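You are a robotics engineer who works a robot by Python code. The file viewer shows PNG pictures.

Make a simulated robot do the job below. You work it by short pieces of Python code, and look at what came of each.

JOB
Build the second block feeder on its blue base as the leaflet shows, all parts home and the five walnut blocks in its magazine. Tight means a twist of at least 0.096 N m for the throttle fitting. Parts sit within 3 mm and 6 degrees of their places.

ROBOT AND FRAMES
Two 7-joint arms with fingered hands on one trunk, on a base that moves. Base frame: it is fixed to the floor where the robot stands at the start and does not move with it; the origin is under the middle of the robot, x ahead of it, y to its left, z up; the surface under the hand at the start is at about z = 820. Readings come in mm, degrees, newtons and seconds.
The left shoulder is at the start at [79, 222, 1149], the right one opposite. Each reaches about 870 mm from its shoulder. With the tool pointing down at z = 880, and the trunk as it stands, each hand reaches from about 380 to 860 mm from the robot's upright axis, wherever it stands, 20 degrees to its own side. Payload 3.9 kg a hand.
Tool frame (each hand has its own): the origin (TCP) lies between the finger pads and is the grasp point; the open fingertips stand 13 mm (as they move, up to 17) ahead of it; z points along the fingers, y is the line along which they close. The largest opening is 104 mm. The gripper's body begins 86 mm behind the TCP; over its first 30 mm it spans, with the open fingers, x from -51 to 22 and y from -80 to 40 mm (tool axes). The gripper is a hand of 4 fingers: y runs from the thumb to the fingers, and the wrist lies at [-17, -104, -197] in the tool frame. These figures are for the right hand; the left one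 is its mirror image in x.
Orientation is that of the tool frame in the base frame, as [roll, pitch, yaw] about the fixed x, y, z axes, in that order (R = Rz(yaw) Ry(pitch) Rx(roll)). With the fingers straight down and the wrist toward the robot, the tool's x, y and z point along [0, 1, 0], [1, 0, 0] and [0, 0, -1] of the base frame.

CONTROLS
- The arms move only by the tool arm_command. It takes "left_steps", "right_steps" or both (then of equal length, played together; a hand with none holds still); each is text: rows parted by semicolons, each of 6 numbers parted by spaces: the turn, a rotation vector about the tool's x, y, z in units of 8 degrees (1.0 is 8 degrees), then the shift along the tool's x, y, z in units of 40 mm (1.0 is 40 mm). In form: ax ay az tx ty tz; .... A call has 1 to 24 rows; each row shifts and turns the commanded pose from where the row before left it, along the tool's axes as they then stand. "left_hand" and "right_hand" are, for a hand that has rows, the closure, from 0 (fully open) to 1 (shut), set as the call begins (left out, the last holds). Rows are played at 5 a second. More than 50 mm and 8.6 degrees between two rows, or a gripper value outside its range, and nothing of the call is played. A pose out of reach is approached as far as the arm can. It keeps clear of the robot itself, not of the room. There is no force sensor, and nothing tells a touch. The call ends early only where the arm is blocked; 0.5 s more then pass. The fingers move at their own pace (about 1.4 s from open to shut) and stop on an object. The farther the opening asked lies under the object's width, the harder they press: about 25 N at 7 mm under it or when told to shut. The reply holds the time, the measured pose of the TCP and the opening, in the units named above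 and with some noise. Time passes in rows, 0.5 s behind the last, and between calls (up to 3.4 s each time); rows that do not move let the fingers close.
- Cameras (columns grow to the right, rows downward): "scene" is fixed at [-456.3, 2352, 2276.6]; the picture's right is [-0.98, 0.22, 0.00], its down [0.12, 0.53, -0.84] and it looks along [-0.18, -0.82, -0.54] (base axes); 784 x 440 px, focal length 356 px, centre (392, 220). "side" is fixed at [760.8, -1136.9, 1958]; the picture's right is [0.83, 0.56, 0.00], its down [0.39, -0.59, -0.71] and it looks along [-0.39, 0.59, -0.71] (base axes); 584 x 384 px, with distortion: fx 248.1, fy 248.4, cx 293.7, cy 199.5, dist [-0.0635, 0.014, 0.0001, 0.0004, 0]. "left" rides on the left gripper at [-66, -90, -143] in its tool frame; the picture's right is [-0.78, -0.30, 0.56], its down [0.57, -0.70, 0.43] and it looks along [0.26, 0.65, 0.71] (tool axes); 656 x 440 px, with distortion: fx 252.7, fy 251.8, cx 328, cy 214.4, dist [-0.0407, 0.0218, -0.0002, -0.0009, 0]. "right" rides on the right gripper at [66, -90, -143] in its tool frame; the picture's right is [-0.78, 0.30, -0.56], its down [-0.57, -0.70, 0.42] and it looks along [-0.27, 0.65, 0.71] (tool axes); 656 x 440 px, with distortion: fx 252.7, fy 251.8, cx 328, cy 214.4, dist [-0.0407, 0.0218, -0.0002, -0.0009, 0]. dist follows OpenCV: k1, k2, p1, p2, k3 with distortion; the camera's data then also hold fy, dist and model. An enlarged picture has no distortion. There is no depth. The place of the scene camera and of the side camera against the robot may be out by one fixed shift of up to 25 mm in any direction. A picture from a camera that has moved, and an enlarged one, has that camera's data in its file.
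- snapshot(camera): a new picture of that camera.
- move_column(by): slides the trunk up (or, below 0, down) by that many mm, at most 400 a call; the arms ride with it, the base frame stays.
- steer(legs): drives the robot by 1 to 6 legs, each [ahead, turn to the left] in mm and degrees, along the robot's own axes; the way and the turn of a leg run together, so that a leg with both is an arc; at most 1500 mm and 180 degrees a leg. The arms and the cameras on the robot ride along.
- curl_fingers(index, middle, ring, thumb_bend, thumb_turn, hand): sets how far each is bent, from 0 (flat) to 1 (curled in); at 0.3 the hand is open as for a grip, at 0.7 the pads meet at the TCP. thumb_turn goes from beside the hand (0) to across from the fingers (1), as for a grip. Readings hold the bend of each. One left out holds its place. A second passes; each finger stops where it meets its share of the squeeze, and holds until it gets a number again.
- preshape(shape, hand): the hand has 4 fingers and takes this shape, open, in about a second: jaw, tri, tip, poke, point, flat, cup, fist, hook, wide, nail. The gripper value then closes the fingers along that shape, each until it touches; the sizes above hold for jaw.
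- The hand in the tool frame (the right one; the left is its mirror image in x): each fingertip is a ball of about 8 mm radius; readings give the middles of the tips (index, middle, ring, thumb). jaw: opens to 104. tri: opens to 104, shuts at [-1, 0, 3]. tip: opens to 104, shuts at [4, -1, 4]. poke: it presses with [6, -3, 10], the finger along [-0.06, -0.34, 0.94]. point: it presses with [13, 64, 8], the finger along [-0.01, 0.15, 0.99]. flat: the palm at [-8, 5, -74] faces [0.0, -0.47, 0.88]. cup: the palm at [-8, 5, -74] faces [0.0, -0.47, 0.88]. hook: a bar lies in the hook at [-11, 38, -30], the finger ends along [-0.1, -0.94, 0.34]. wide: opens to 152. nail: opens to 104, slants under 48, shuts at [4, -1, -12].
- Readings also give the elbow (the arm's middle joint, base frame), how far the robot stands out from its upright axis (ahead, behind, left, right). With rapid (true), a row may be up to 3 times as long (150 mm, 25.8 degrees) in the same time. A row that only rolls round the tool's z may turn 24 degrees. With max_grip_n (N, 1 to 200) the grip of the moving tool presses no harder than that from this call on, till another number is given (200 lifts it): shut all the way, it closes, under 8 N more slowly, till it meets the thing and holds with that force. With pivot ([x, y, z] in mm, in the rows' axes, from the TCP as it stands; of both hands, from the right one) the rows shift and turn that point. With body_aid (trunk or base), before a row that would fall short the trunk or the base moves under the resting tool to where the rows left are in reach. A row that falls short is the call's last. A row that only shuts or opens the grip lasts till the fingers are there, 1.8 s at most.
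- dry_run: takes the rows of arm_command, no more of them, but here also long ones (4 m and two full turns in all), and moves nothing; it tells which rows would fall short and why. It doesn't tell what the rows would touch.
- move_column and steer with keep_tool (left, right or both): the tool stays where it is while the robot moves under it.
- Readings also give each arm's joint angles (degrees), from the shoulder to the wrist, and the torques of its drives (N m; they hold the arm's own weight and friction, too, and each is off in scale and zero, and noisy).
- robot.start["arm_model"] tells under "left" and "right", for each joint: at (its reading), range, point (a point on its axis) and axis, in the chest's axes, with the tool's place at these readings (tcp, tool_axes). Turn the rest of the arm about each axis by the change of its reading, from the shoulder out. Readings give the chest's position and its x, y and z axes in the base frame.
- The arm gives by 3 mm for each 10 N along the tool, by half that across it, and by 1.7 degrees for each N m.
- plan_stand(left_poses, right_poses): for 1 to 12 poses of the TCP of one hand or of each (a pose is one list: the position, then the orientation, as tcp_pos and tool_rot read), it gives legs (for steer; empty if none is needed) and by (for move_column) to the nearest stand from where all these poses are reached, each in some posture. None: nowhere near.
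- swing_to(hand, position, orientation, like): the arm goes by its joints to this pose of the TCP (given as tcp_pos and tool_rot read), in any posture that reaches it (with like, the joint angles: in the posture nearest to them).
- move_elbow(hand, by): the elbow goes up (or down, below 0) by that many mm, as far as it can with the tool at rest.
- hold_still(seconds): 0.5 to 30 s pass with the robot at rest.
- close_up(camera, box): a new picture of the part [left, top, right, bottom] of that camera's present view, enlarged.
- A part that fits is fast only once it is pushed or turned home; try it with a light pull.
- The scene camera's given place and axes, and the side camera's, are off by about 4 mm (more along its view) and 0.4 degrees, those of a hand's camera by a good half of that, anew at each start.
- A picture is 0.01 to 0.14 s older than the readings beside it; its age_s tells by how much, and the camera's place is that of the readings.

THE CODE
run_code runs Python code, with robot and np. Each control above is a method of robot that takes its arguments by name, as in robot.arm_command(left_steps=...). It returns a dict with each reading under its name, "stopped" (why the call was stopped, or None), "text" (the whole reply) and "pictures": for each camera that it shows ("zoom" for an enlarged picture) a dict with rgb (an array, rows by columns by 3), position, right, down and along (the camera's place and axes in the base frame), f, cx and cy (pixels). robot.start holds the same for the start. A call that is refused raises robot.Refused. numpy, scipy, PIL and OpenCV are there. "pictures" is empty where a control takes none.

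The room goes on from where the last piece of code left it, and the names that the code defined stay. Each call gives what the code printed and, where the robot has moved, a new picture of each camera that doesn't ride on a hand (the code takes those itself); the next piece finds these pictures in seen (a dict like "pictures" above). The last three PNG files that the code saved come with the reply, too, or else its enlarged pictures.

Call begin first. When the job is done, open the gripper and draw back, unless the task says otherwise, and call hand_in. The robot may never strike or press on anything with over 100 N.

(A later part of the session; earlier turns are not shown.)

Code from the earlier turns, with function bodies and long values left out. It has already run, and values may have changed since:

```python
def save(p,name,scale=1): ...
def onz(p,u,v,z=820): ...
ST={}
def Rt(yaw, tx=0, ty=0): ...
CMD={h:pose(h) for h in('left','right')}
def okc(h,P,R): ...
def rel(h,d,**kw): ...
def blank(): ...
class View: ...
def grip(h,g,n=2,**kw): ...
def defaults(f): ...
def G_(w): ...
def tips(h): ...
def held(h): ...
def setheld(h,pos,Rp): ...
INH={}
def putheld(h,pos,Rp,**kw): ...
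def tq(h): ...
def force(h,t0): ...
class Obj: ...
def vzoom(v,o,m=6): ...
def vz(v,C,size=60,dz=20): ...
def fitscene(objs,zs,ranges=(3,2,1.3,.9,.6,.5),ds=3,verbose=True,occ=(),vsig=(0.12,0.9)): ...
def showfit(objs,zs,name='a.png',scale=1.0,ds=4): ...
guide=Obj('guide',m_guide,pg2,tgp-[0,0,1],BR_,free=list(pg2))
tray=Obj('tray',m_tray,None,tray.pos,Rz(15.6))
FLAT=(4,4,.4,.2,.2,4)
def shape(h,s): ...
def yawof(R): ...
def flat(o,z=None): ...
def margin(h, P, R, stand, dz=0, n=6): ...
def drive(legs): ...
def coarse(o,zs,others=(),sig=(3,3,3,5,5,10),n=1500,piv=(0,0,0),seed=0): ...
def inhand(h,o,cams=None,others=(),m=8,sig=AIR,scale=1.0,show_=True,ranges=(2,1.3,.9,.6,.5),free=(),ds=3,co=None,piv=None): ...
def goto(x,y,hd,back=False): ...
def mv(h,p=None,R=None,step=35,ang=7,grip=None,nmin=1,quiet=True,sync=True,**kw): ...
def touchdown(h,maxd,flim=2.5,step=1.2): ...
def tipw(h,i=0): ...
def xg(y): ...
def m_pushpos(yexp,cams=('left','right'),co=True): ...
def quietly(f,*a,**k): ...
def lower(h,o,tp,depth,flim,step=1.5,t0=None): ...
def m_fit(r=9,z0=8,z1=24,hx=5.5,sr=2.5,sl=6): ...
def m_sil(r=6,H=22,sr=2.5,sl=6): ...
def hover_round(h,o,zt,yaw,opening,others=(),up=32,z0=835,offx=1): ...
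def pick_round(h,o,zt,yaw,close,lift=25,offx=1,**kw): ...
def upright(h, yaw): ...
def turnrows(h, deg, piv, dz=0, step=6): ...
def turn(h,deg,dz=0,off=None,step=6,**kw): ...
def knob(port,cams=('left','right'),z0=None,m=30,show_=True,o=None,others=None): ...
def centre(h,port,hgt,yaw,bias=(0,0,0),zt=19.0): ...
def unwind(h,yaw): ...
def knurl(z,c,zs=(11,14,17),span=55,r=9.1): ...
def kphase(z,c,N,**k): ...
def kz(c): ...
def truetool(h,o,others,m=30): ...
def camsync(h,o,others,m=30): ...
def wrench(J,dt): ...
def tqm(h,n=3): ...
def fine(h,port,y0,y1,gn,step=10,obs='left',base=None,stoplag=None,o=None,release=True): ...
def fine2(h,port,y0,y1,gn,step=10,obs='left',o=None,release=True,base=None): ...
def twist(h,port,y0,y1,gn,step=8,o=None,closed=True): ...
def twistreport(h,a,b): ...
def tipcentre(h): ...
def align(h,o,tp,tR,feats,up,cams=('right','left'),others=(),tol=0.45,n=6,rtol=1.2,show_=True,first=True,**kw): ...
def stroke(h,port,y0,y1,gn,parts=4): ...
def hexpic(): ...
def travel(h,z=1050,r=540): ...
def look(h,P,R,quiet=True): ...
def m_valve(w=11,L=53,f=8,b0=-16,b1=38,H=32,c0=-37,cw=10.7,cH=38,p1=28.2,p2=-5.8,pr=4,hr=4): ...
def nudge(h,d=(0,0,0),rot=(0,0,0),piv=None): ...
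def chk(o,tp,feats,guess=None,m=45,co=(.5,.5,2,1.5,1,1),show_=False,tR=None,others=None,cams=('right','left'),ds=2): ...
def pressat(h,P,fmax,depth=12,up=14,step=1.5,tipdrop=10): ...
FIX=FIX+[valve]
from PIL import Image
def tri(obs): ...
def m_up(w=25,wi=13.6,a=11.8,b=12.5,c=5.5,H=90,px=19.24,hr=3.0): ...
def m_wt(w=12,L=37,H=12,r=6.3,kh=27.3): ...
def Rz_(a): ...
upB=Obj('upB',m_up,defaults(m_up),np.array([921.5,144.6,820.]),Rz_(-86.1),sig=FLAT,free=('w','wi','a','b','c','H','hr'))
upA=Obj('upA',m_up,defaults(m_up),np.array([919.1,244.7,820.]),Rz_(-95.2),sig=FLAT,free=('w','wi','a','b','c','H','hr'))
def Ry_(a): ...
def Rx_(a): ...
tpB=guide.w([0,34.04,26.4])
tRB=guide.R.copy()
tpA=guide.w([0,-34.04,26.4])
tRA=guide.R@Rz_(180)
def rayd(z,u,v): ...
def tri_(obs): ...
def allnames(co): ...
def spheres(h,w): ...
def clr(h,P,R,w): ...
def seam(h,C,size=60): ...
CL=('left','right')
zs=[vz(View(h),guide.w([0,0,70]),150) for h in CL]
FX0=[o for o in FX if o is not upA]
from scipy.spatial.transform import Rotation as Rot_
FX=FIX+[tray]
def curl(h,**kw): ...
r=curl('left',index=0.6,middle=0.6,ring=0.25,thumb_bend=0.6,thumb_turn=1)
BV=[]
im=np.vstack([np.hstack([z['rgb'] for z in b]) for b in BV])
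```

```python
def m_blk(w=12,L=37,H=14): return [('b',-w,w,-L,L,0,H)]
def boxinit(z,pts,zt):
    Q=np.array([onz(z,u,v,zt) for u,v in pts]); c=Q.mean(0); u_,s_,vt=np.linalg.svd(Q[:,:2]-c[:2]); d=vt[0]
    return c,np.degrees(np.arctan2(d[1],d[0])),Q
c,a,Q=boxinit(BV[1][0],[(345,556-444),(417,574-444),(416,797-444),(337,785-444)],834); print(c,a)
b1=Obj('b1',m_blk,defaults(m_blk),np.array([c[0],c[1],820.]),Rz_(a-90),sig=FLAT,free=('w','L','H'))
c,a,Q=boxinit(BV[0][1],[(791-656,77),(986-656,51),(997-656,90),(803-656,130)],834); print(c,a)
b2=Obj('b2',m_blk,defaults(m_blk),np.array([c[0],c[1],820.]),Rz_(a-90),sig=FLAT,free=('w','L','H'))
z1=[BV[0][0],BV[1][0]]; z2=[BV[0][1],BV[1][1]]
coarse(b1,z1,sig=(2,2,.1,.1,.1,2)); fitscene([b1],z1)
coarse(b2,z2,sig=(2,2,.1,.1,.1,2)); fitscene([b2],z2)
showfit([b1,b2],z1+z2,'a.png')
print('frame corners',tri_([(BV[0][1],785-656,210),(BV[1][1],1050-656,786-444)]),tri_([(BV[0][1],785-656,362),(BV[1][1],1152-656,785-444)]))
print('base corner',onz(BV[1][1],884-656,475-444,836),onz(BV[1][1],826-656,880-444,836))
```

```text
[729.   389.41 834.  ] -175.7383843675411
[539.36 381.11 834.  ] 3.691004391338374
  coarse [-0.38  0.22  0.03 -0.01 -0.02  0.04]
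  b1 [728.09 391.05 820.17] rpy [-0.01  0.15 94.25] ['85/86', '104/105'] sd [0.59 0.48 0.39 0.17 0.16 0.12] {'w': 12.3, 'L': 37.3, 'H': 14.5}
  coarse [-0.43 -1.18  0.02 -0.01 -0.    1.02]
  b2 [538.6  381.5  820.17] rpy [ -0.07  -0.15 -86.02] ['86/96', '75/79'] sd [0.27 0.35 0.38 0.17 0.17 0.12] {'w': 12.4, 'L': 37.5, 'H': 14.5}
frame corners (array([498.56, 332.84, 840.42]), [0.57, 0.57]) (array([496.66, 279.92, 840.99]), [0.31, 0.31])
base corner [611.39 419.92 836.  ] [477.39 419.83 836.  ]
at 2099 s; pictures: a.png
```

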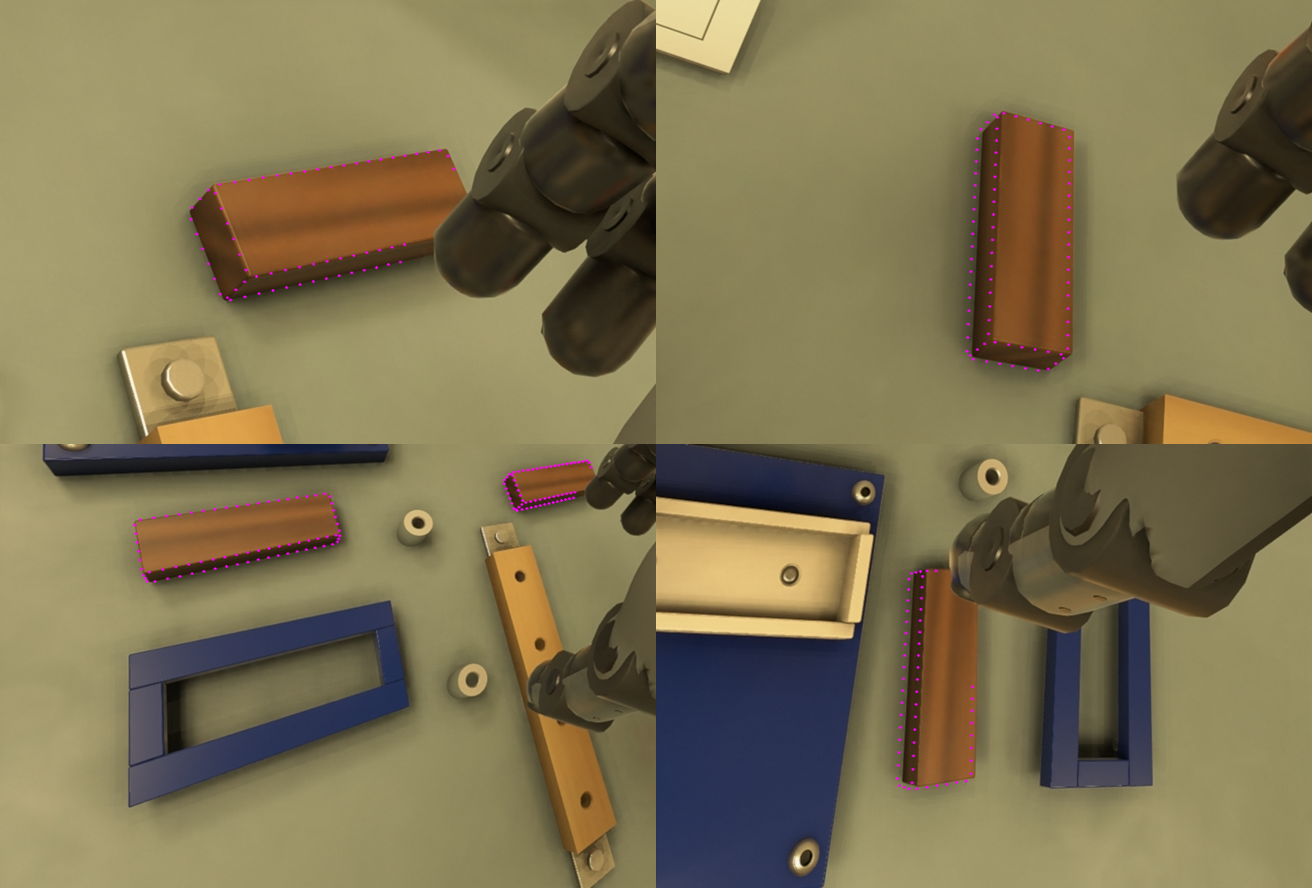

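```python
BP=dict(w=12.35,L=37.4,H=14.5)
for b in (b1,b2): b.par=dict(BP); b.free=()
b1.R=Rz_(-85.75)
rel('right',[-60,-100,40]); travel('right',z=1060)
P=b1.w([0,0,14.5]); R=b1.R@Rt(90)
print(okc('left',P,R),okc.t[:200],clr('left',P,R,47))
print([(s,margin('left',P,R,s)) for s in [(28,603,0),(28,540,0),(28,480,0),(28,603,-15)]])
print([(s,margin('left',guide.w([0,0,55]),guide.R@Rt(90),s)) for s in [(28,603,0),(28,540,0),(28,480,0),(28,603,-15)]])
blank()
```

```text
False left hand would fall short: row 14, 15, 16 (row 14: the arm is stretched; short by 6.0 mm and 1.0 degrees; no clear posture reaches the last pose from here; it does with the base 200.0 mm ahead and 0. {'wall': (173, 25), 'S': (240, 8), 'L': (32, 16), 'bench': (0, 3)}
[((28, 603, 0), None), ((28, 540, 0), None), ((28, 480, 0), None), ((28, 603, -15), None)]
[((28, 603, 0), (28, [79, 42, -87, 116, 42, -78, 99])), ((28, 540, 0), (22, [70, 53, -81, 122, 38, -78, 92])), ((28, 480, 0), (17, [59, 61, -72, 127, 36, -76, 84])), ((28, 603, -15), (15, [66, 63, -80, 129, 38, -83, 102]))]
at 2102 s; pictures: scene, side, x.png
```

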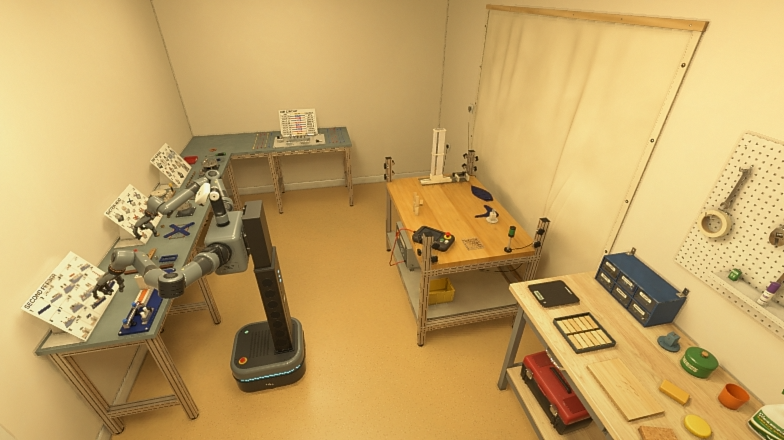

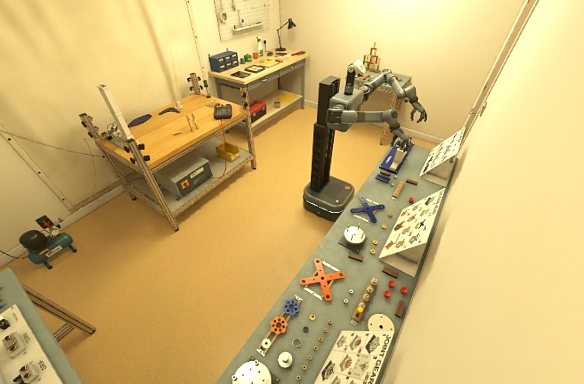

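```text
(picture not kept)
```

```python
for s in [(120,480,0),(130,400,0),(130,480,-20),(130,600,-30),(100,560,-30),(60,520,-30),(100,300,0)]:
    print(s,margin('left',P,R,s),margin('left',P+[0,0,60],R,s))
blank()
```

```text
(120, 480, 0) (49, [71, 26, -69, 73, 95, -54, -34]) (53, [78, 30, -71, 77, 101, -55, -31])
(130, 400, 0) (60, [69, 40, -70, 84, 100, -53, -37]) (56, [71, 43, -65, 88, 100, -59, -34])
(130, 480, -20) (0, [117, 37, -147, 83, -151, -28, -94]) None
(130, 600, -30) None None
(100, 560, -30) None None
(60, 520, -30) None None
(100, 300, 0) (2, [109, 27, -145, 61, -157, -49, -99]) (2, [116, 30, -145, 65, -158, -52, -95])
at 2102 s; pictures: x.png
```

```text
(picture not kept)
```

```python
goto(120,480,0)
def tp_(h):
    r=robot.hold_still(seconds=0.5); print(h,'w',r[h+'_grip_width'],r[h+'_bend'],r[h+'_fingertips']); return r
def cset(h,c,ring=0.3,n=1):
    for i in range(n): r=curl(h,index=c,middle=c,ring=ring,thumb_bend=c,thumb_turn=1)
    print(h,'w',r[h+'_grip_width'],r[h+'_bend'],r[h+'_fingertips'])
cset('left',0.54)
def hoverb(h,b,Rl,up=50,high=1040):
    P=b.w([0,0,14.5]); R=b.R@Rl
    assert okc(h,[P[0],P[1],high],R),okc.t
    mv(h,[P[0],P[1],high],R)
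    mv(h,P+[0,0,up],R,step=25)
    robot.hold_still(seconds=0.5)
    z=vzoom(View(h),b,20); b.sig=FLAT; p0=b.pos.copy()
    coarse(b,[z],sig=(2,2,.1,.1,.1,2)); fitscene([b],[z]); showfit([b],[z],'a.png'); flat(b,820)
    print('moved',b.pos-p0)
hoverb('left',b1,Rt(90))
print(ST['left_elbow'] if 'left_elbow' in ST else '')
```

```text
stand [ 30.1 603.  -52.8] chest [26.5, 601.8, 1145.6] -52.94
stand [120.7 478.8 -53.1] chest [118.5, 483.0, 1145.6] -52.98
stand [118.6 480.2   0.6] chest [120.3, 481.6, 1145.6] 0.2
left w 43.9 [0.54, 0.54, 0.3, 0.53, 1.0] [[-8.0, 28.9, 3.4], [10.9, 28.4, 4.2], [35.2, 60.1, 0.3], [0.2, -29.0, 2.9]]
left no landmarks
  coarse [-1.43 -0.03 -0.01 -0.01  0.01 -0.05]
  b1 [726.96 390.34 820.  ] rpy [ -0.01   0.06 -85.81] ['75/77'] sd [0.99 1.01 0.38 0.19 0.19 0.22] 
moved [-1.13 -0.7  -0.17]
[490.1, 748.7, 1129.0]
at 2117 s; pictures: scene, side, a.png
```

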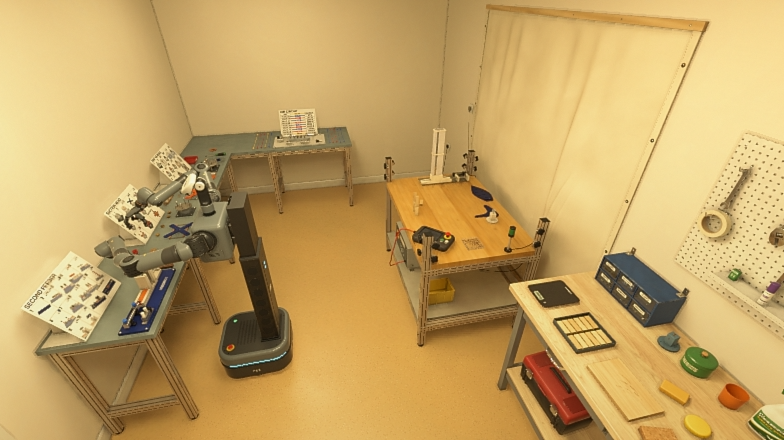

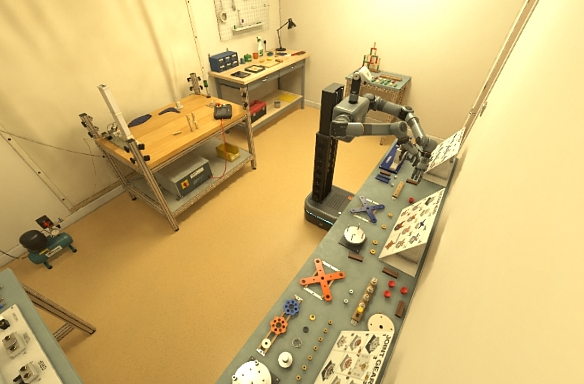

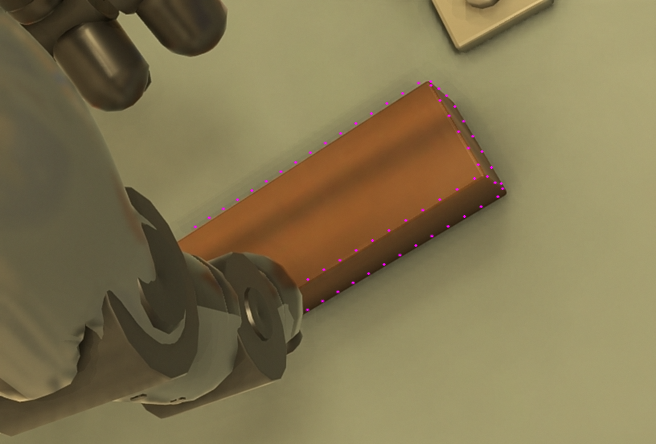

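```python
def pickb(h,b,Rl,mode='curl',lift=45,zt=14.8):
    R=b.R@Rl
    off=R@np.array([-1.2 if h=='left' else 1.2,0.3,0])
    P=b.w([0,0,zt])+off
    mv(h,P+[0,0,25],R,step=15); t0=tq(h)
    mv(h,P+[0,0,6],R,step=8); print('F',force(h,t0))
    mv(h,P,R,step=3); print('F',force(h,t0))
    if mode=='curl':
        cset(h,0.595); cset(h,0.68,n=2)
    else:
        grip(h,G_(29),2); grip(h,G_(15),4); tips(h)
    setheld(h,b.pos,b.R)
    rel(h,[0,0,10],step=5); rel(h,[0,0,lift-10],step=15)
    inhand(h,b,cams=(h,),m=25,co=(1,1,1,3,3,3))
    tp_(h); print(INH[h][0])
pickb('left',b1,Rt(90))
```

```text
F [-0.06  0.12  0.17]
F [-0.22  0.6   0.88]
left w 31.2 [0.59, 0.59, 0.3, 0.54, 1.0] [[-9.3, 22.1, 3.7], [10.7, 22.2, 4.0], [35.2, 60.1, 0.3], [0.2, -23.5, 3.2]]
left w 23.7 [0.64, 0.66, 0.3, 0.65, 1.0] [[-9.0, 13.5, 4.6], [11.5, 12.8, 3.7], [35.2, 60.1, 0.3], [2.0, -23.3, 4.7]]
  coarse [ 3.02  3.21 -0.09  2.63 -0.33  0.63]
  b1 [729.98 394.54 864.39] rpy [ -0.78   3.54 -85.12] ['49/52'] sd [0.95 1.03 1.18 0.54 0.58 0.4 ] 
left w 22.8 [0.64, 0.65, 0.3, 0.67, 1.0] [[-8.3, 14.5, 5.1], [11.2, 14.0, 4.2], [35.2, 60.1, 0.3], [4.8, -22.1, 4.5]]
[ 4.52 -4.02 15.32]
at 2125 s; pictures: scene, side, a.png
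```

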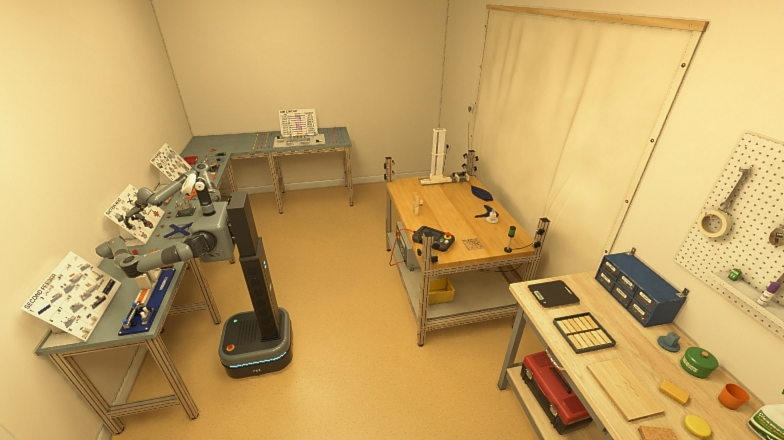

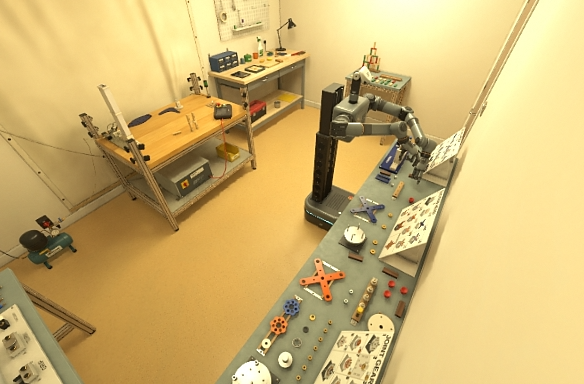

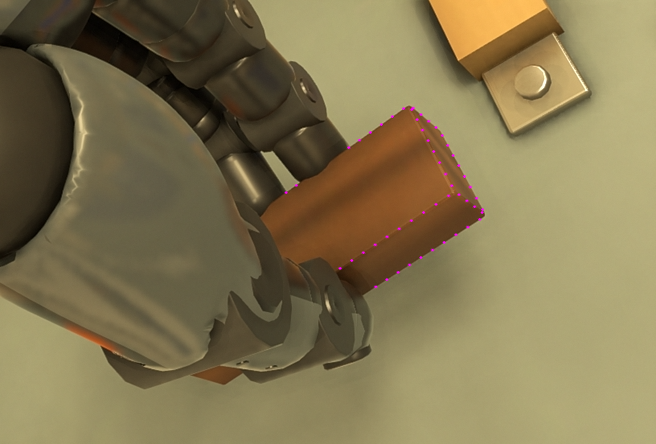

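```python
putheld('left',np.array([728,391,826.]),Rz_(-85.75),step=12)
touchdown('left',8,flim=2.5)
cset('left',0.54,n=2)
rel('left',[0,0,45],step=15)
b1.pos=np.array([728,391,820.]); b1.R=Rz_(-85.75)
robot.hold_still(seconds=0.5)
z=vzoom(View('left'),b1,20); b1.sig=FLAT
coarse(b1,[z],sig=(2,2,.1,.1,.1,2)); fitscene([b1],[z]); flat(b1,820)
def pickb(h,b,Rl,mode='curl',lift=45,zt=14.8,cf=0.64,ct=0.66):
    R=b.R@Rl
    off=R@np.array([-1.2 if h=='left' else 1.2,0.3,0])
    P=b.w([0,0,zt])+off
    mv(h,P+[0,0,25],R,step=15); t0=tq(h)
    mv(h,P+[0,0,6],R,step=8); print('F',force(h,t0))
    mv(h,P,R,step=3); print('F',force(h,t0))
    if mode=='curl':
        cset(h,0.595); curl(h,index=cf,middle=cf,thumb_bend=ct); tp_(h)
    else:
        grip(h,G_(29),2); grip(h,G_(15),4); tips(h)
    setheld(h,b.pos,b.R)
    rel(h,[0,0,10],step=5); rel(h,[0,0,lift-10],step=15)
    inhand(h,b,cams=(h,),m=25,co=(1,1,1,3,3,3))
    tp_(h); print(INH[h][0])
pickb('left',b1,Rt(90))
```

```text
z,lag,Fz [(839.1, 0.4, 0.0), (837.9, 0.5, -0.0), (836.7, -1.5, -0.3), (835.5, -0.6, -1.0), (834.3, 0.5, -4.6)]
left w 29.0 [0.54, 0.54, 0.3, 0.63, 1.0] [[-9.2, 28.4, 3.9], [10.0, 28.1, 3.9], [35.2, 60.1, 0.3], [0.0, -15.1, 2.8]]
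left no landmarks
  coarse [-3.94 -3.75  0.    0.01  0.01  0.74]
  b1 [724.29 386.89 820.01] rpy [ -0.05   0.01 -84.26] ['36/37'] sd [1.01 1.1  0.4  0.2  0.2  0.27] 
F [ 0.03  0.03 -0.07]
F [-0.13 -0.49 -0.67]
left w 31.0 [0.59, 0.59, 0.3, 0.56, 1.0] [[-9.1, 22.7, 3.9], [10.7, 21.5, 4.0], [35.2, 60.1, 0.3], [0.1, -24.1, 2.3]]
left w 21.6 [0.62, 0.61, 0.3, 0.66, 1.0] [[-8.0, 18.4, 5.1], [10.5, 18.1, 6.3], [35.2, 60.1, 0.3], [-0.2, -18.4, 4.0]]
  coarse [ 1.5   0.7  -1.44 -0.32 -0.43 -0.27]
  b1 [726.28 386.46 861.91] rpy [ -1.12  -0.55 -85.01] ['46/48'] sd [0.96 1.05 1.21 0.58 0.57 0.43] 
left w 21.6 [0.62, 0.61, 0.3, 0.66, 1.0] [[-8.0, 17.1, 5.9], [10.5, 18.1, 6.3], [35.2, 60.1, 0.3], [-0.2, -18.4, 4.0]]
[ 2.97  0.12 17.95]
at 2142 s; pictures: scene, side, a.png
```

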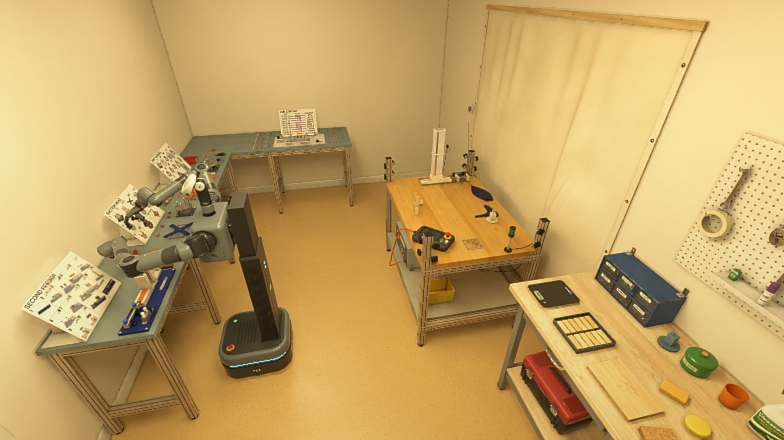

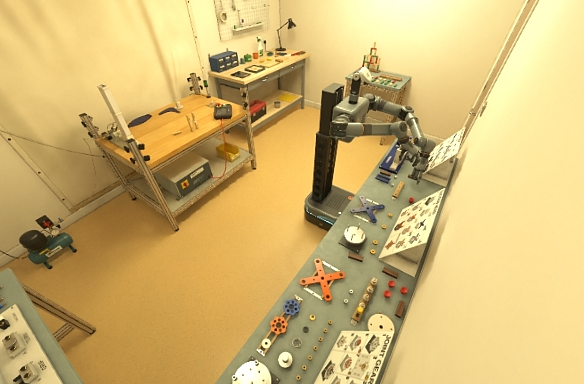

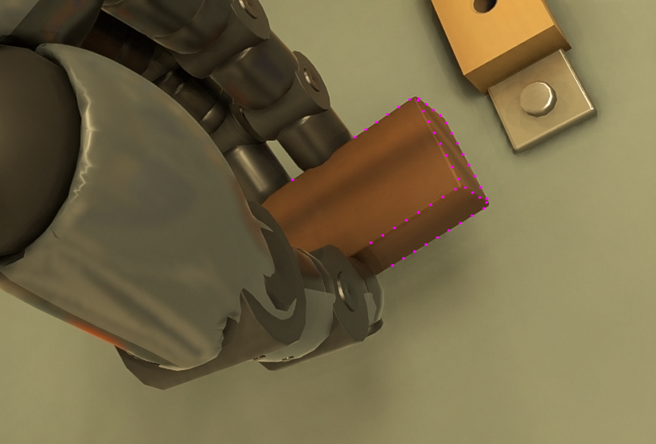

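```python
putheld('left',np.array([728,391,826.]),Rz_(-85.75),step=12)
touchdown('left',8,flim=2.0)
grip('left',G_(46),3); tp_('left')
rel('left',[0,0,45],step=15)
shape('left','jaw'); grip('left',G_(44),4); tp_('left')
cset('left',0.54)
def refit(h,b):
    robot.hold_still(seconds=0.5)
    z=vzoom(View(h),b,25); b.sig=FLAT; p0=b.pos.copy()
    coarse(b,[z],sig=(2,2,.1,.1,.1,2)); fitscene([b],[z],verbose=False); flat(b,820); showfit([b],[z],'a.png'); print('refit moved',b.pos-p0,yawof(b.R) if 0 else '')
b1.pos=np.array([728,391,820.]); b1.R=Rz_(-85.75); refit('left',b1)
pickb('left',b1,Rt(90),lift=25)
putheld('left',np.array([728,391,826.]),Rz_(-85.75),step=12)
touchdown('left',8,flim=2.0)
grip('left',G_(66),1); tips('left'); grip('left',G_(66),2); tp_('left')
rel('left',[0,0,45],step=15)
b1.pos=np.array([728,391,820.]); b1.R=Rz_(-85.75); refit('left',b1)
```

```text
z,lag,Fz [(841.5, -0.0, 0.0), (840.3, 0.2, -1.6), (839.1, 0.3, -1.8), (837.9, -0.5, -1.4), (836.7, 0.2, -1.7)]
left w 46.7 [0.52, 0.52, 0.95, 0.51, 1.0] [[-9.6, 31.0, 4.2], [11.3, 31.0, 4.5], [30.8, -7.3, -53.5], [-0.1, -31.2, 2.4]]
left w 44.0 [0.53, 0.53, 0.53, 0.53, 1.0] [[-9.0, 29.5, 4.0], [10.9, 29.9, 4.5], [31.8, 29.7, -0.3], [0.0, -29.7, 2.6]]
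left w 43.8 [0.54, 0.54, 0.31, 0.53, 1.0] [[-8.6, 28.1, 4.0], [10.7, 28.8, 4.5], [33.9, 58.3, 1.1], [0.0, -29.7, 2.6]]
left no landmarks
  coarse [-0.56  0.52  0.01 -0.    0.01 -0.01]
refit moved [-0.18  0.09  0.  ] 
F [-0.12  0.35  0.18]
F [-0.99  0.42  0.65]
left w 31.2 [0.59, 0.59, 0.3, 0.54, 1.0] [[-9.0, 21.9, 4.2], [10.3, 21.3, 3.9], [34.3, 60.2, -0.1], [0.0, -22.3, 3.7]]
left w 22.0 [0.62, 0.62, 0.3, 0.66, 1.0] [[-8.4, 17.1, 4.7], [11.6, 17.1, 4.9], [34.3, 60.2, -0.1], [0.7, -18.9, 3.7]]
  coarse [ 0.9   1.69 -0.94 -1.06 -0.23 -0.49]
  b1 [728.91 391.74 842.89] rpy [ -0.97  -1.12 -86.91] ['51/53'] sd [0.95 1.03 1.17 0.57 0.57 0.41] 
left w 22.3 [0.62, 0.62, 0.3, 0.66, 1.0] [[-8.4, 17.1, 4.7], [11.6, 17.1, 4.9], [34.3, 60.2, -0.1], [0.4, -18.8, 5.0]]
[ 2.23 -0.86 17.07]
z,lag,Fz [(840.5, -0.2, 0.0), (839.3, -0.7, -0.0), (838.1, -0.0, -0.6), (836.9, 1.2, 0.3), (835.7, 1.0, -0.2)]
left w 66.2 [[-10.5, 41.1, 4.1], [10.8, 40.9, 3.9], [34.3, 60.2, -0.1], [-0.5, -42.0, 2.6]] tq [19.45, 2.72, 8.21, 0.79, -0.61, 0.65, 0.21]
left w 66.8 [0.44, 0.45, 0.3, 0.44, 0.99] [[-10.5, 41.1, 4.1], [10.8, 40.9, 3.9], [34.3, 60.2, -0.1], [-0.5, -42.0, 2.6]]
left no landmarks
  coarse [-1.51  0.71 -0.02 -0.   -0.   -0.71]
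refit moved [-1.1   0.15  0.  ]
at 2172 s; pictures: scene, side, a.png
```

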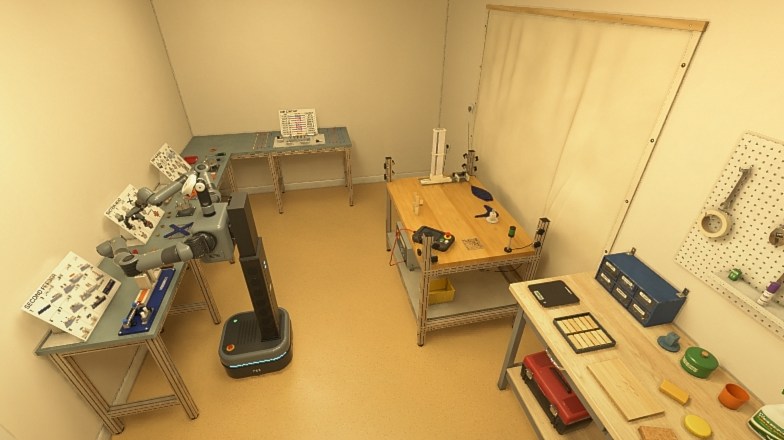

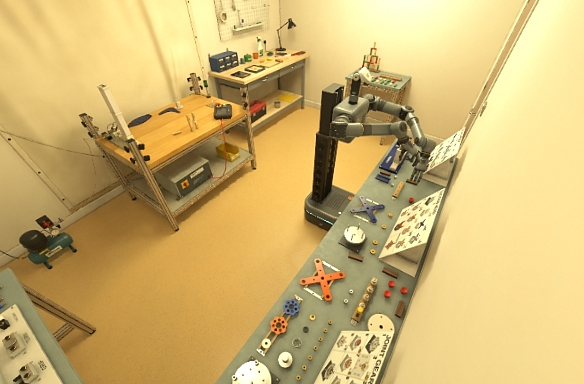

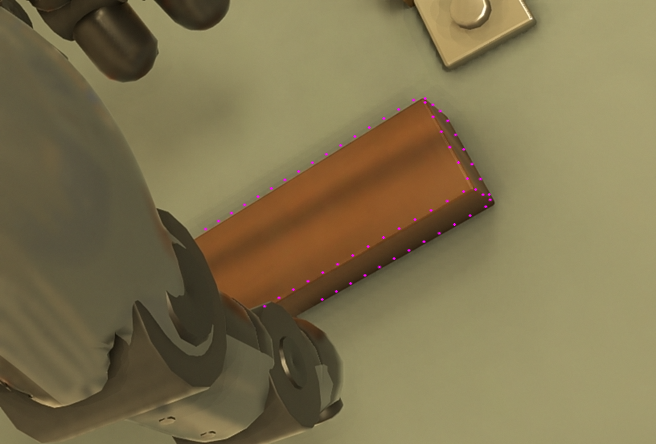

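```python
cset('left',0.54)
pickb('left',b1,Rt(90))
rel('left',[-30,0,150]); travel('left',z=1060)
drive([[-100,0]]); goto(20,600,0)
MC=guide.w([0,0,0]); MR=guide.R.copy()
ZT=upA.pos[2]+upA.par['H']; ZF=guide.pos[2]+guide.par['f']; print(ZT,ZF)
def magpos(z): return np.array([MC[0],MC[1],z])
mv('right',[510,330,1060],Rt(135)); mv('right',[500,330,975],Rt(135))
putheld('left',magpos(ZT+70),MR)
putheld('left',magpos(ZT+15),MR,step=20)
inhand('left',b1,cams=CL,others=FX,m=35,co=(1.5,1.5,1.5,1.5,1.5,1.5),ds=2.5)
print(b1.pos-magpos(ZT))
```

```text
left w 44.4 [0.54, 0.54, 0.3, 0.51, 1.0] [[-8.2, 29.1, 4.7], [11.0, 28.5, 3.9], [35.7, 58.4, 1.0], [0.2, -30.3, 2.7]]
F [-0.18  0.27  0.37]
F [-0.04 -0.29 -0.58]
left w 30.5 [0.59, 0.59, 0.3, 0.53, 1.0] [[-9.1, 22.1, 3.0], [11.1, 22.7, 4.3], [34.9, 60.2, 0.9], [-0.1, -23.1, 3.3]]
left w 21.8 [0.63, 0.62, 0.3, 0.66, 1.0] [[-6.9, 16.7, 4.3], [10.8, 16.9, 5.1], [34.9, 60.2, 0.9], [1.4, -18.9, 5.2]]
  coarse [ 2.69  2.24 -0.85  2.87 -6.67 -0.14]
  b1 [730.87 394.59 865.02] rpy [  5.57  -1.85 -86.02] ['35/48'] sd [0.97 1.09 1.25 0.64 0.96 0.61] 
left w 21.8 [0.64, 0.62, 0.3, 0.66, 1.0] [[-6.9, 16.7, 4.3], [10.8, 16.9, 5.1], [34.9, 60.2, 0.9], [2.3, -19.6, 5.4]]
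[ 5.58 -3.3  14.69]
stand [ 18.7 478.9   0.1] chest [18.8, 479.1, 1145.6] 0.22
stand [ 20.3 479.8  89.5] chest [20.2, 479.8, 1146.5] 89.58
stand [ 19.7 600.   89.5] chest [19.7, 602.0, 1145.6] 89.57
stand [ 20.4 600.4   0.1] chest [21.9, 600.0, 1146.3] 0.15
952.6119646794086 846.2799958584912
  coarse [-0.61 -0.17  1.65 -4.15  1.22 -0.76]
  b1 [570.68 568.96 968.1 ] rpy [-6.94 -0.23 -3.98] ['59/61', '57/69'] sd [0.2  0.12 0.16 0.21 0.32 0.27] 
  clipA (fixed) ['5/13']
  clipB (fixed) ['63/97']
  guide (fixed) ['199/220', '178/201']
  push (fixed) ['2/21', '19/50']
  cyl (fixed) ['132/182']
  fitB (fixed) ['58/82']
  fitA (fixed) []
  valve (fixed) []
  sil1 (fixed) []
  sil2 (fixed) []
  upA (fixed) ['131/188', '94/146']
  upB (fixed) ['68/97', '136/202']
  tray (fixed) ['88/99']
[ 1.02 -1.5  15.48]
at 2204 s; pictures: scene, side, a.png
```

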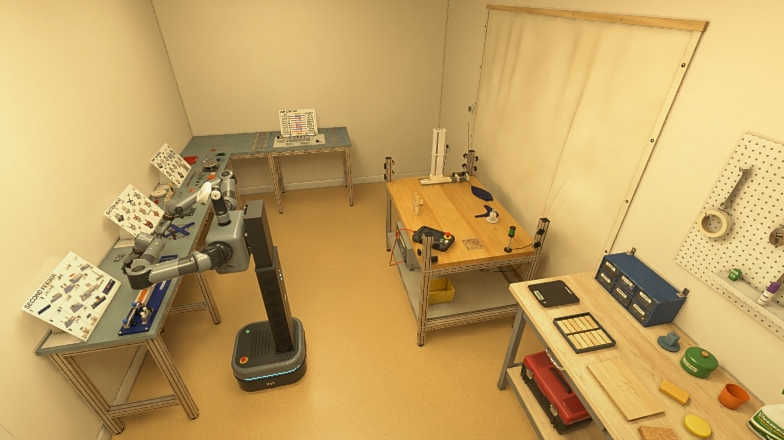

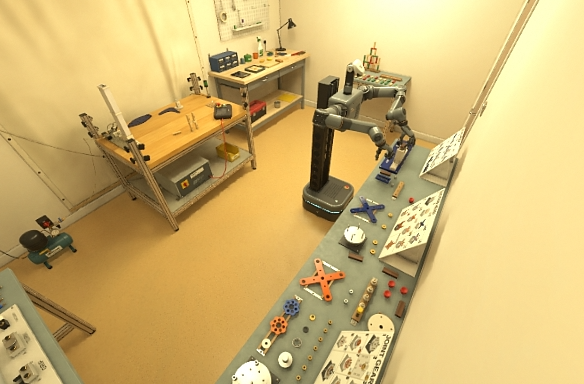

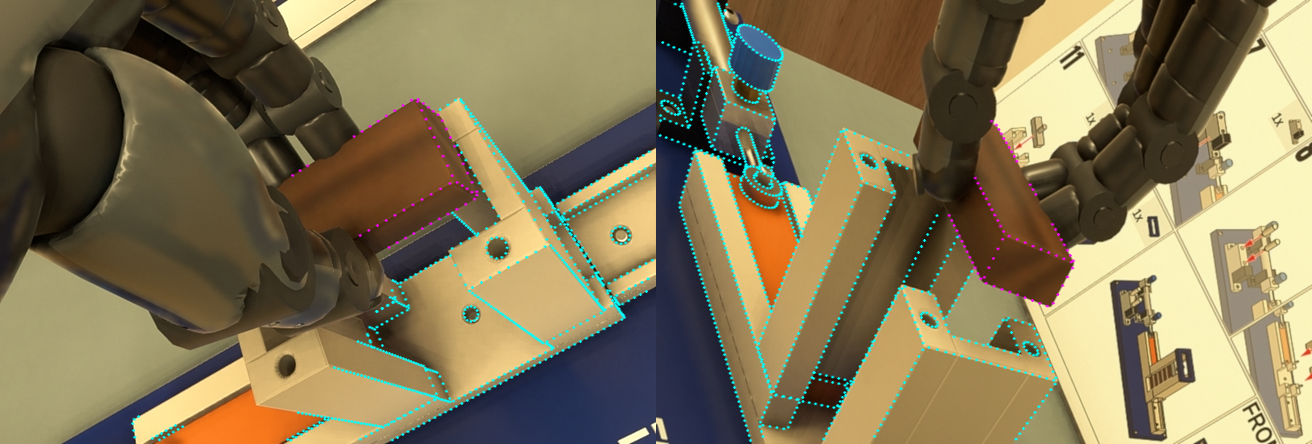

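```python
def fingers_in(h):
    r=robot.hold_still(seconds=0.5); T=np.array(r[h+'_fingertips']); p,Rp=INH[h]
    print('INH',p,np.degrees(Rot_.from_matrix(Rp@Rt(90)).as_rotvec())); print('tips in block',((T-p)@Rp).round(1).tolist())
fingers_in('left')
BF=[(0,37.4,0),(0,-37.4,0)]
KB=dict(m=35,ds=2.5)
align('left',b1,magpos(ZT),MR,BF,6,cams=CL,others=FX,tol=0.4,rtol=1.0,**KB)
fingers_in('left')
print('gap',guide.R.T@(upA.w([0,upA.par['c'],89])-MC),guide.R.T@(upB.w([0,upB.par['c'],89])-MC))
```

```text
INH [ 3.6  -1.8  14.77] [-1.71 -1.04  3.29]
tips in block [[17.9, -11.3, 10.5], [18.5, 8.1, 9.3], [60.5, 34.6, 12.6], [-16.7, -3.0, 10.0]]
 align 0 [[1.24, -0.74, 5.96], [1.32, -0.75, 5.64]] rot [0.24 0.04 0.06] ['61/63', '46/69']
 align 1 [[1.11, -0.55, 5.5], [0.88, -0.55, 5.42]] rot [ 0.06 -0.03 -0.17] ['58/60', '49/65']
 align 2 [[1.0, -0.54, 5.86], [0.84, -0.54, 5.69]] rot [ 0.13 -0.1  -0.12] ['56/60', '51/67']
 align 3 [[0.18, -0.64, 6.03], [0.01, -0.64, 5.97]] rot [ 0.05 -0.04 -0.13] ['57/61', '52/67']
 align 4 [[0.47, 0.42, 5.31], [0.22, 0.42, 5.23]] rot [ 0.06 -0.13 -0.19] ['57/60', '47/66']
 align 5 [[-0.15, 0.53, 5.19], [-0.35, 0.53, 5.05]] rot [ 0.11 -0.07 -0.15] ['56/59', '47/66']
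INH [ 3.21 -0.41 16.01] [-1.79 -0.93  3.44]
tips in block [[16.6, -10.9, 11.8], [17.2, 8.5, 10.5], [59.1, 35.1, 13.8], [-18.7, -1.9, 11.6]]
gap [ -0.31 -38.09 116.04] [  0.12  38.27 116.11]
at 2208 s; pictures: scene, side, a.png
```

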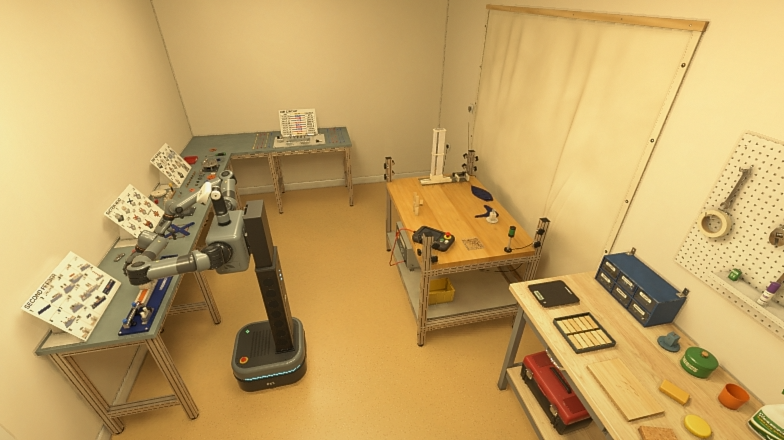

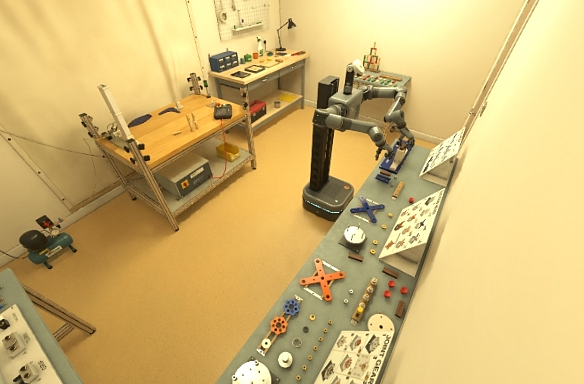

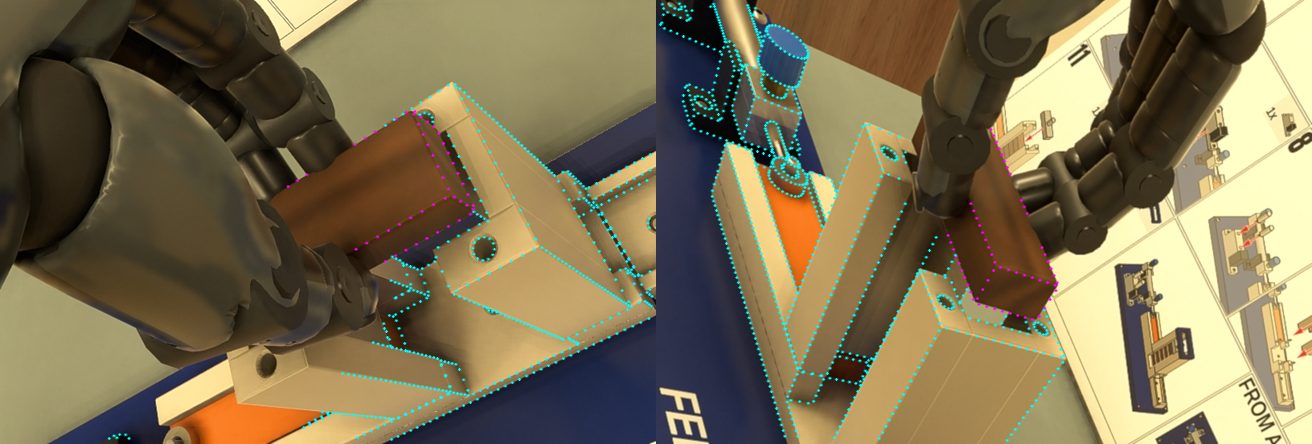

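```python
def sink(h,b,zend,step,t0,flim=3.0):
    log=[]
    while True:
        S_=CMD[h]; zc=(S_[0]+S_[1]@INH[h][0])[2]
        if zc<=zend+0.05: ok=True; break
        rel(h,[0,0,-min(step,zc-zend)],sync=False); F=force(h,t0); log.append((round(float(zc),1),[round(float(x),1) for x in F]))
        if abs(F[2])>flim or np.hypot(F[0],F[1])>flim+1:
            F=force(h,tq_ if 0 else t0); ok=False; break
    print(log); return ok
rel('left',[0,0,-1],sync=False); t0=tq('left')
ok=sink('left',b1,ZT-12,2,t0)
print(ok)
b1.pos,b1.R=held('left')
chk(b1,magpos(ZT),BF,m=35,co=(.7,.7,1.5,1.0,1,.5),show_=True,tR=MR,others=FX,ds=2.5,cams=CL)
```

```text
[(956.7, [-0.5, 0.2, 0.7]), (954.7, [-0.3, 0.3, 0.4]), (952.7, [-0.9, 0.3, 0.9]), (950.7, [-0.5, 0.3, 0.7]), (948.7, [-0.6, 0.4, 0.5]), (946.7, [-0.4, -0.0, 0.3]), (944.7, [-0.7, 0.3, 0.7]), (942.7, [-0.5, 0.3, 0.7]), (940.7, [-1.2, 0.8, 1.3])]
True
errs [[0.18, 0.14, -11.51], [-0.61, 0.15, -11.37]] rpy [-0.25  0.03 -0.92]
at 2213 s; pictures: scene, side, a.png
```

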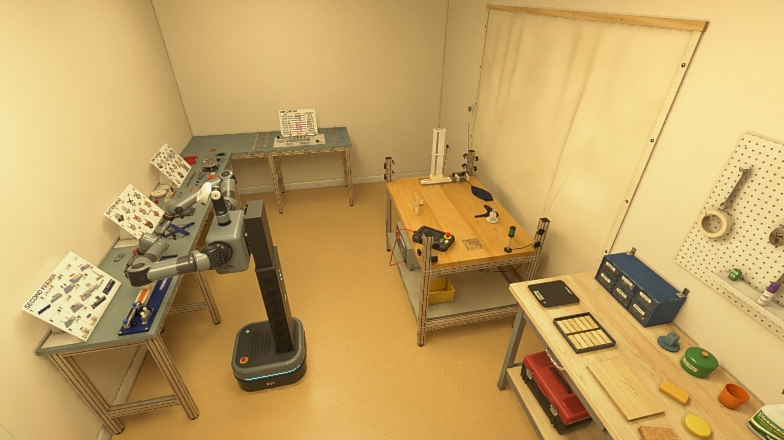

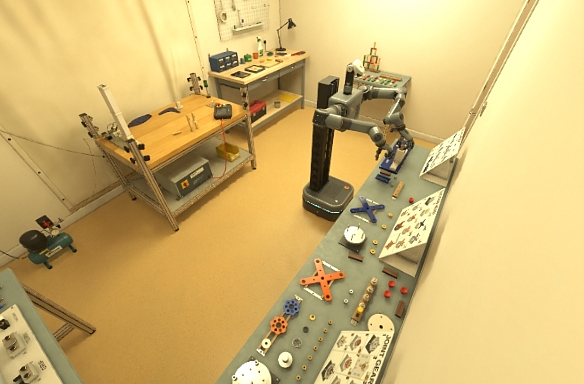

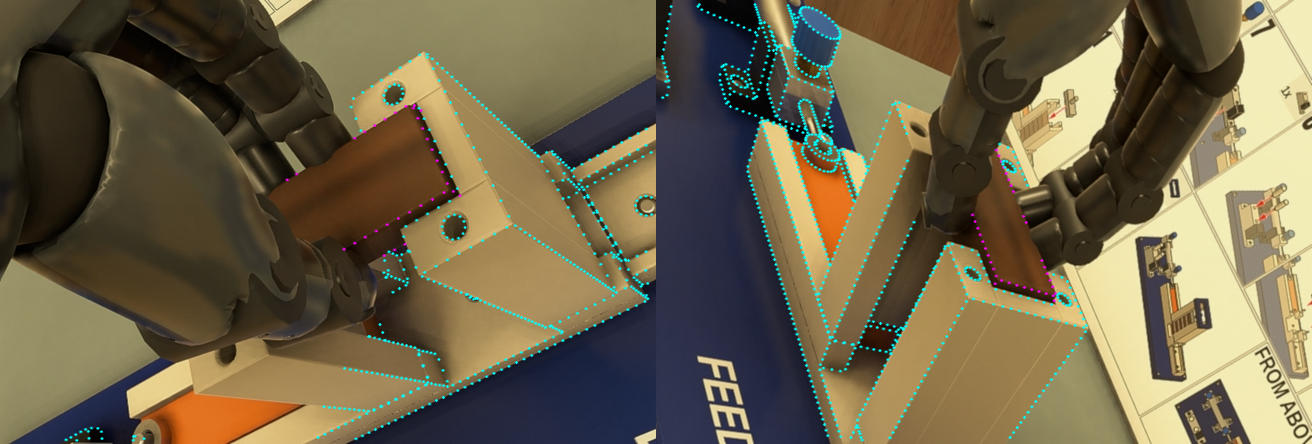

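```python
ok=sink('left',b1,ZT-62,3,t0)
print(ok,CMD['left'][0])
zs=[vz(View(h),magpos(ZT-15),130) for h in CL]
Image.fromarray(np.hstack([z['rgb'] for z in zs])).resize((1968,666)).save('a.png')
```

```text
[(940.6, [-0.8, 0.3, 0.8]), (937.6, [-0.7, 0.2, 0.5]), (934.6, [-1.0, 0.3, 1.1]), (931.6, [-1.6, 0.4, 1.5]), (928.6, [-0.2, 0.3, 0.1]), (925.6, [-0.7, 0.5, 0.8]), (922.6, [-1.2, 0.6, 1.0]), (919.6, [-0.7, 0.2, 0.9]), (916.6, [-1.2, 0.6, 1.5]), (913.6, [-0.7, 0.5, 1.0]), (910.6, [-0.6, 0.3, 1.0]), (907.6, [-1.0, 0.4, 0.9]), (904.6, [-1.3, 0.6, 1.3]), (901.6, [-1.3, 0.6, 1.2]), (898.6, [-1.4, 0.5, 1.5]), (895.6, [-1.9, 0.6, 1.4]), (892.6, [-2.2, 0.9, 2.0])]
True [570.46 567.57 906.55]
left no landmarks
right loc ['L0', 'L1'] [-0.07 -0.   -0.03  0.13 -0.65 -0.31] rms 0.01
at 2223 s; pictures: scene, side, a.png
```

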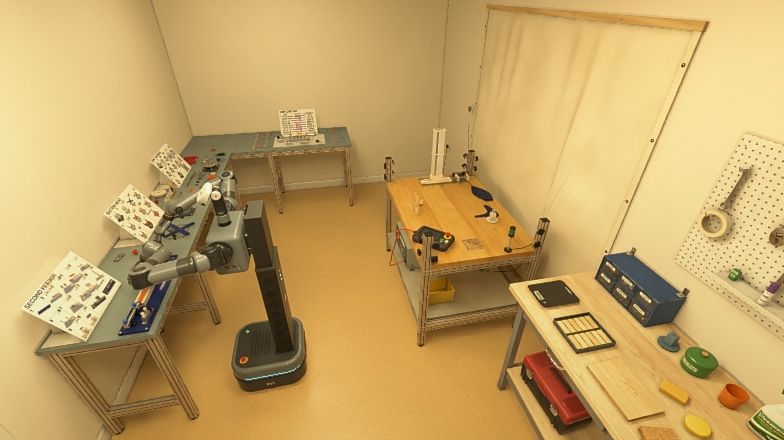

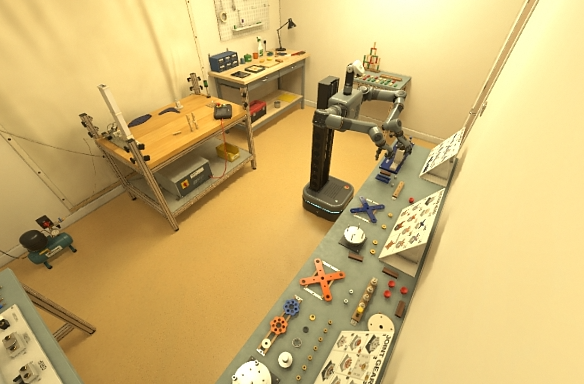

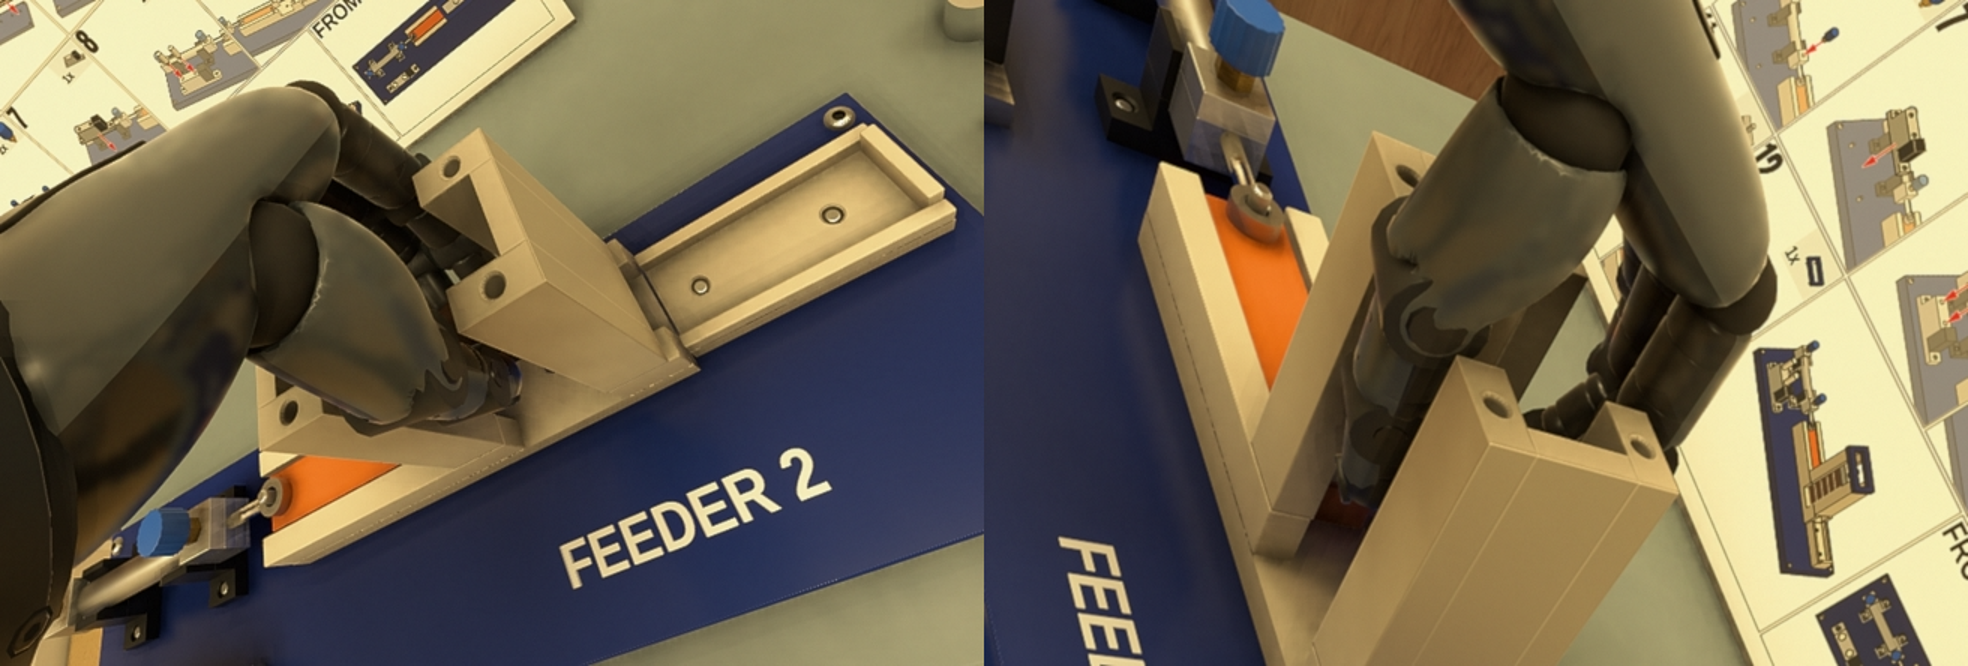

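```python
t0=tq('left')
ok=sink('left',b1,ZF+3,2,t0,flim=2.2)
print(ok,CMD['left'][0])
if not ok: rel('left',[0,0,3],sync=False)
print(force('left',t0)); tp_('left')
zs=[vz(View(h),magpos(ZT-35),130) for h in CL]
Image.fromarray(np.hstack([z['rgb'] for z in zs])).resize((1968,666)).save('a.png')
```

```text
[(890.6, [0.2, -0.3, -0.6]), (888.6, [0.7, -0.5, -0.6]), (886.6, [0.1, 0.3, -0.5]), (884.6, [0.6, -0.2, -0.8]), (882.6, [0.1, -0.2, -0.7]), (880.6, [0.3, -0.3, -0.3]), (878.6, [0.5, -0.6, -0.8]), (876.6, [0.7, -0.6, -0.8]), (874.6, [0.6, -0.4, -0.6]), (872.6, [-0.0, -0.0, -0.1]), (870.6, [0.6, -0.4, -0.8]), (868.6, [0.3, -0.0, -0.5]), (866.6, [-0.3, -0.2, -1.5]), (864.6, [0.1, -1.0, -3.0])]
False [570.46 567.57 878.55]
[1.64 0.9  0.2 ]
left w 21.4 [0.62, 0.6, 0.31, 0.67, 1.0] [[-7.7, 17.9, 4.7], [10.3, 19.3, 5.3], [35.0, 58.4, 0.7], [2.0, -16.7, 4.8]]
left no landmarks
right loc ['L0', 'L1'] [-0.04 -0.02  0.01  0.24 -0.53  0.  ] rms 0.03
at 2232 s; pictures: scene, side, a.png
```

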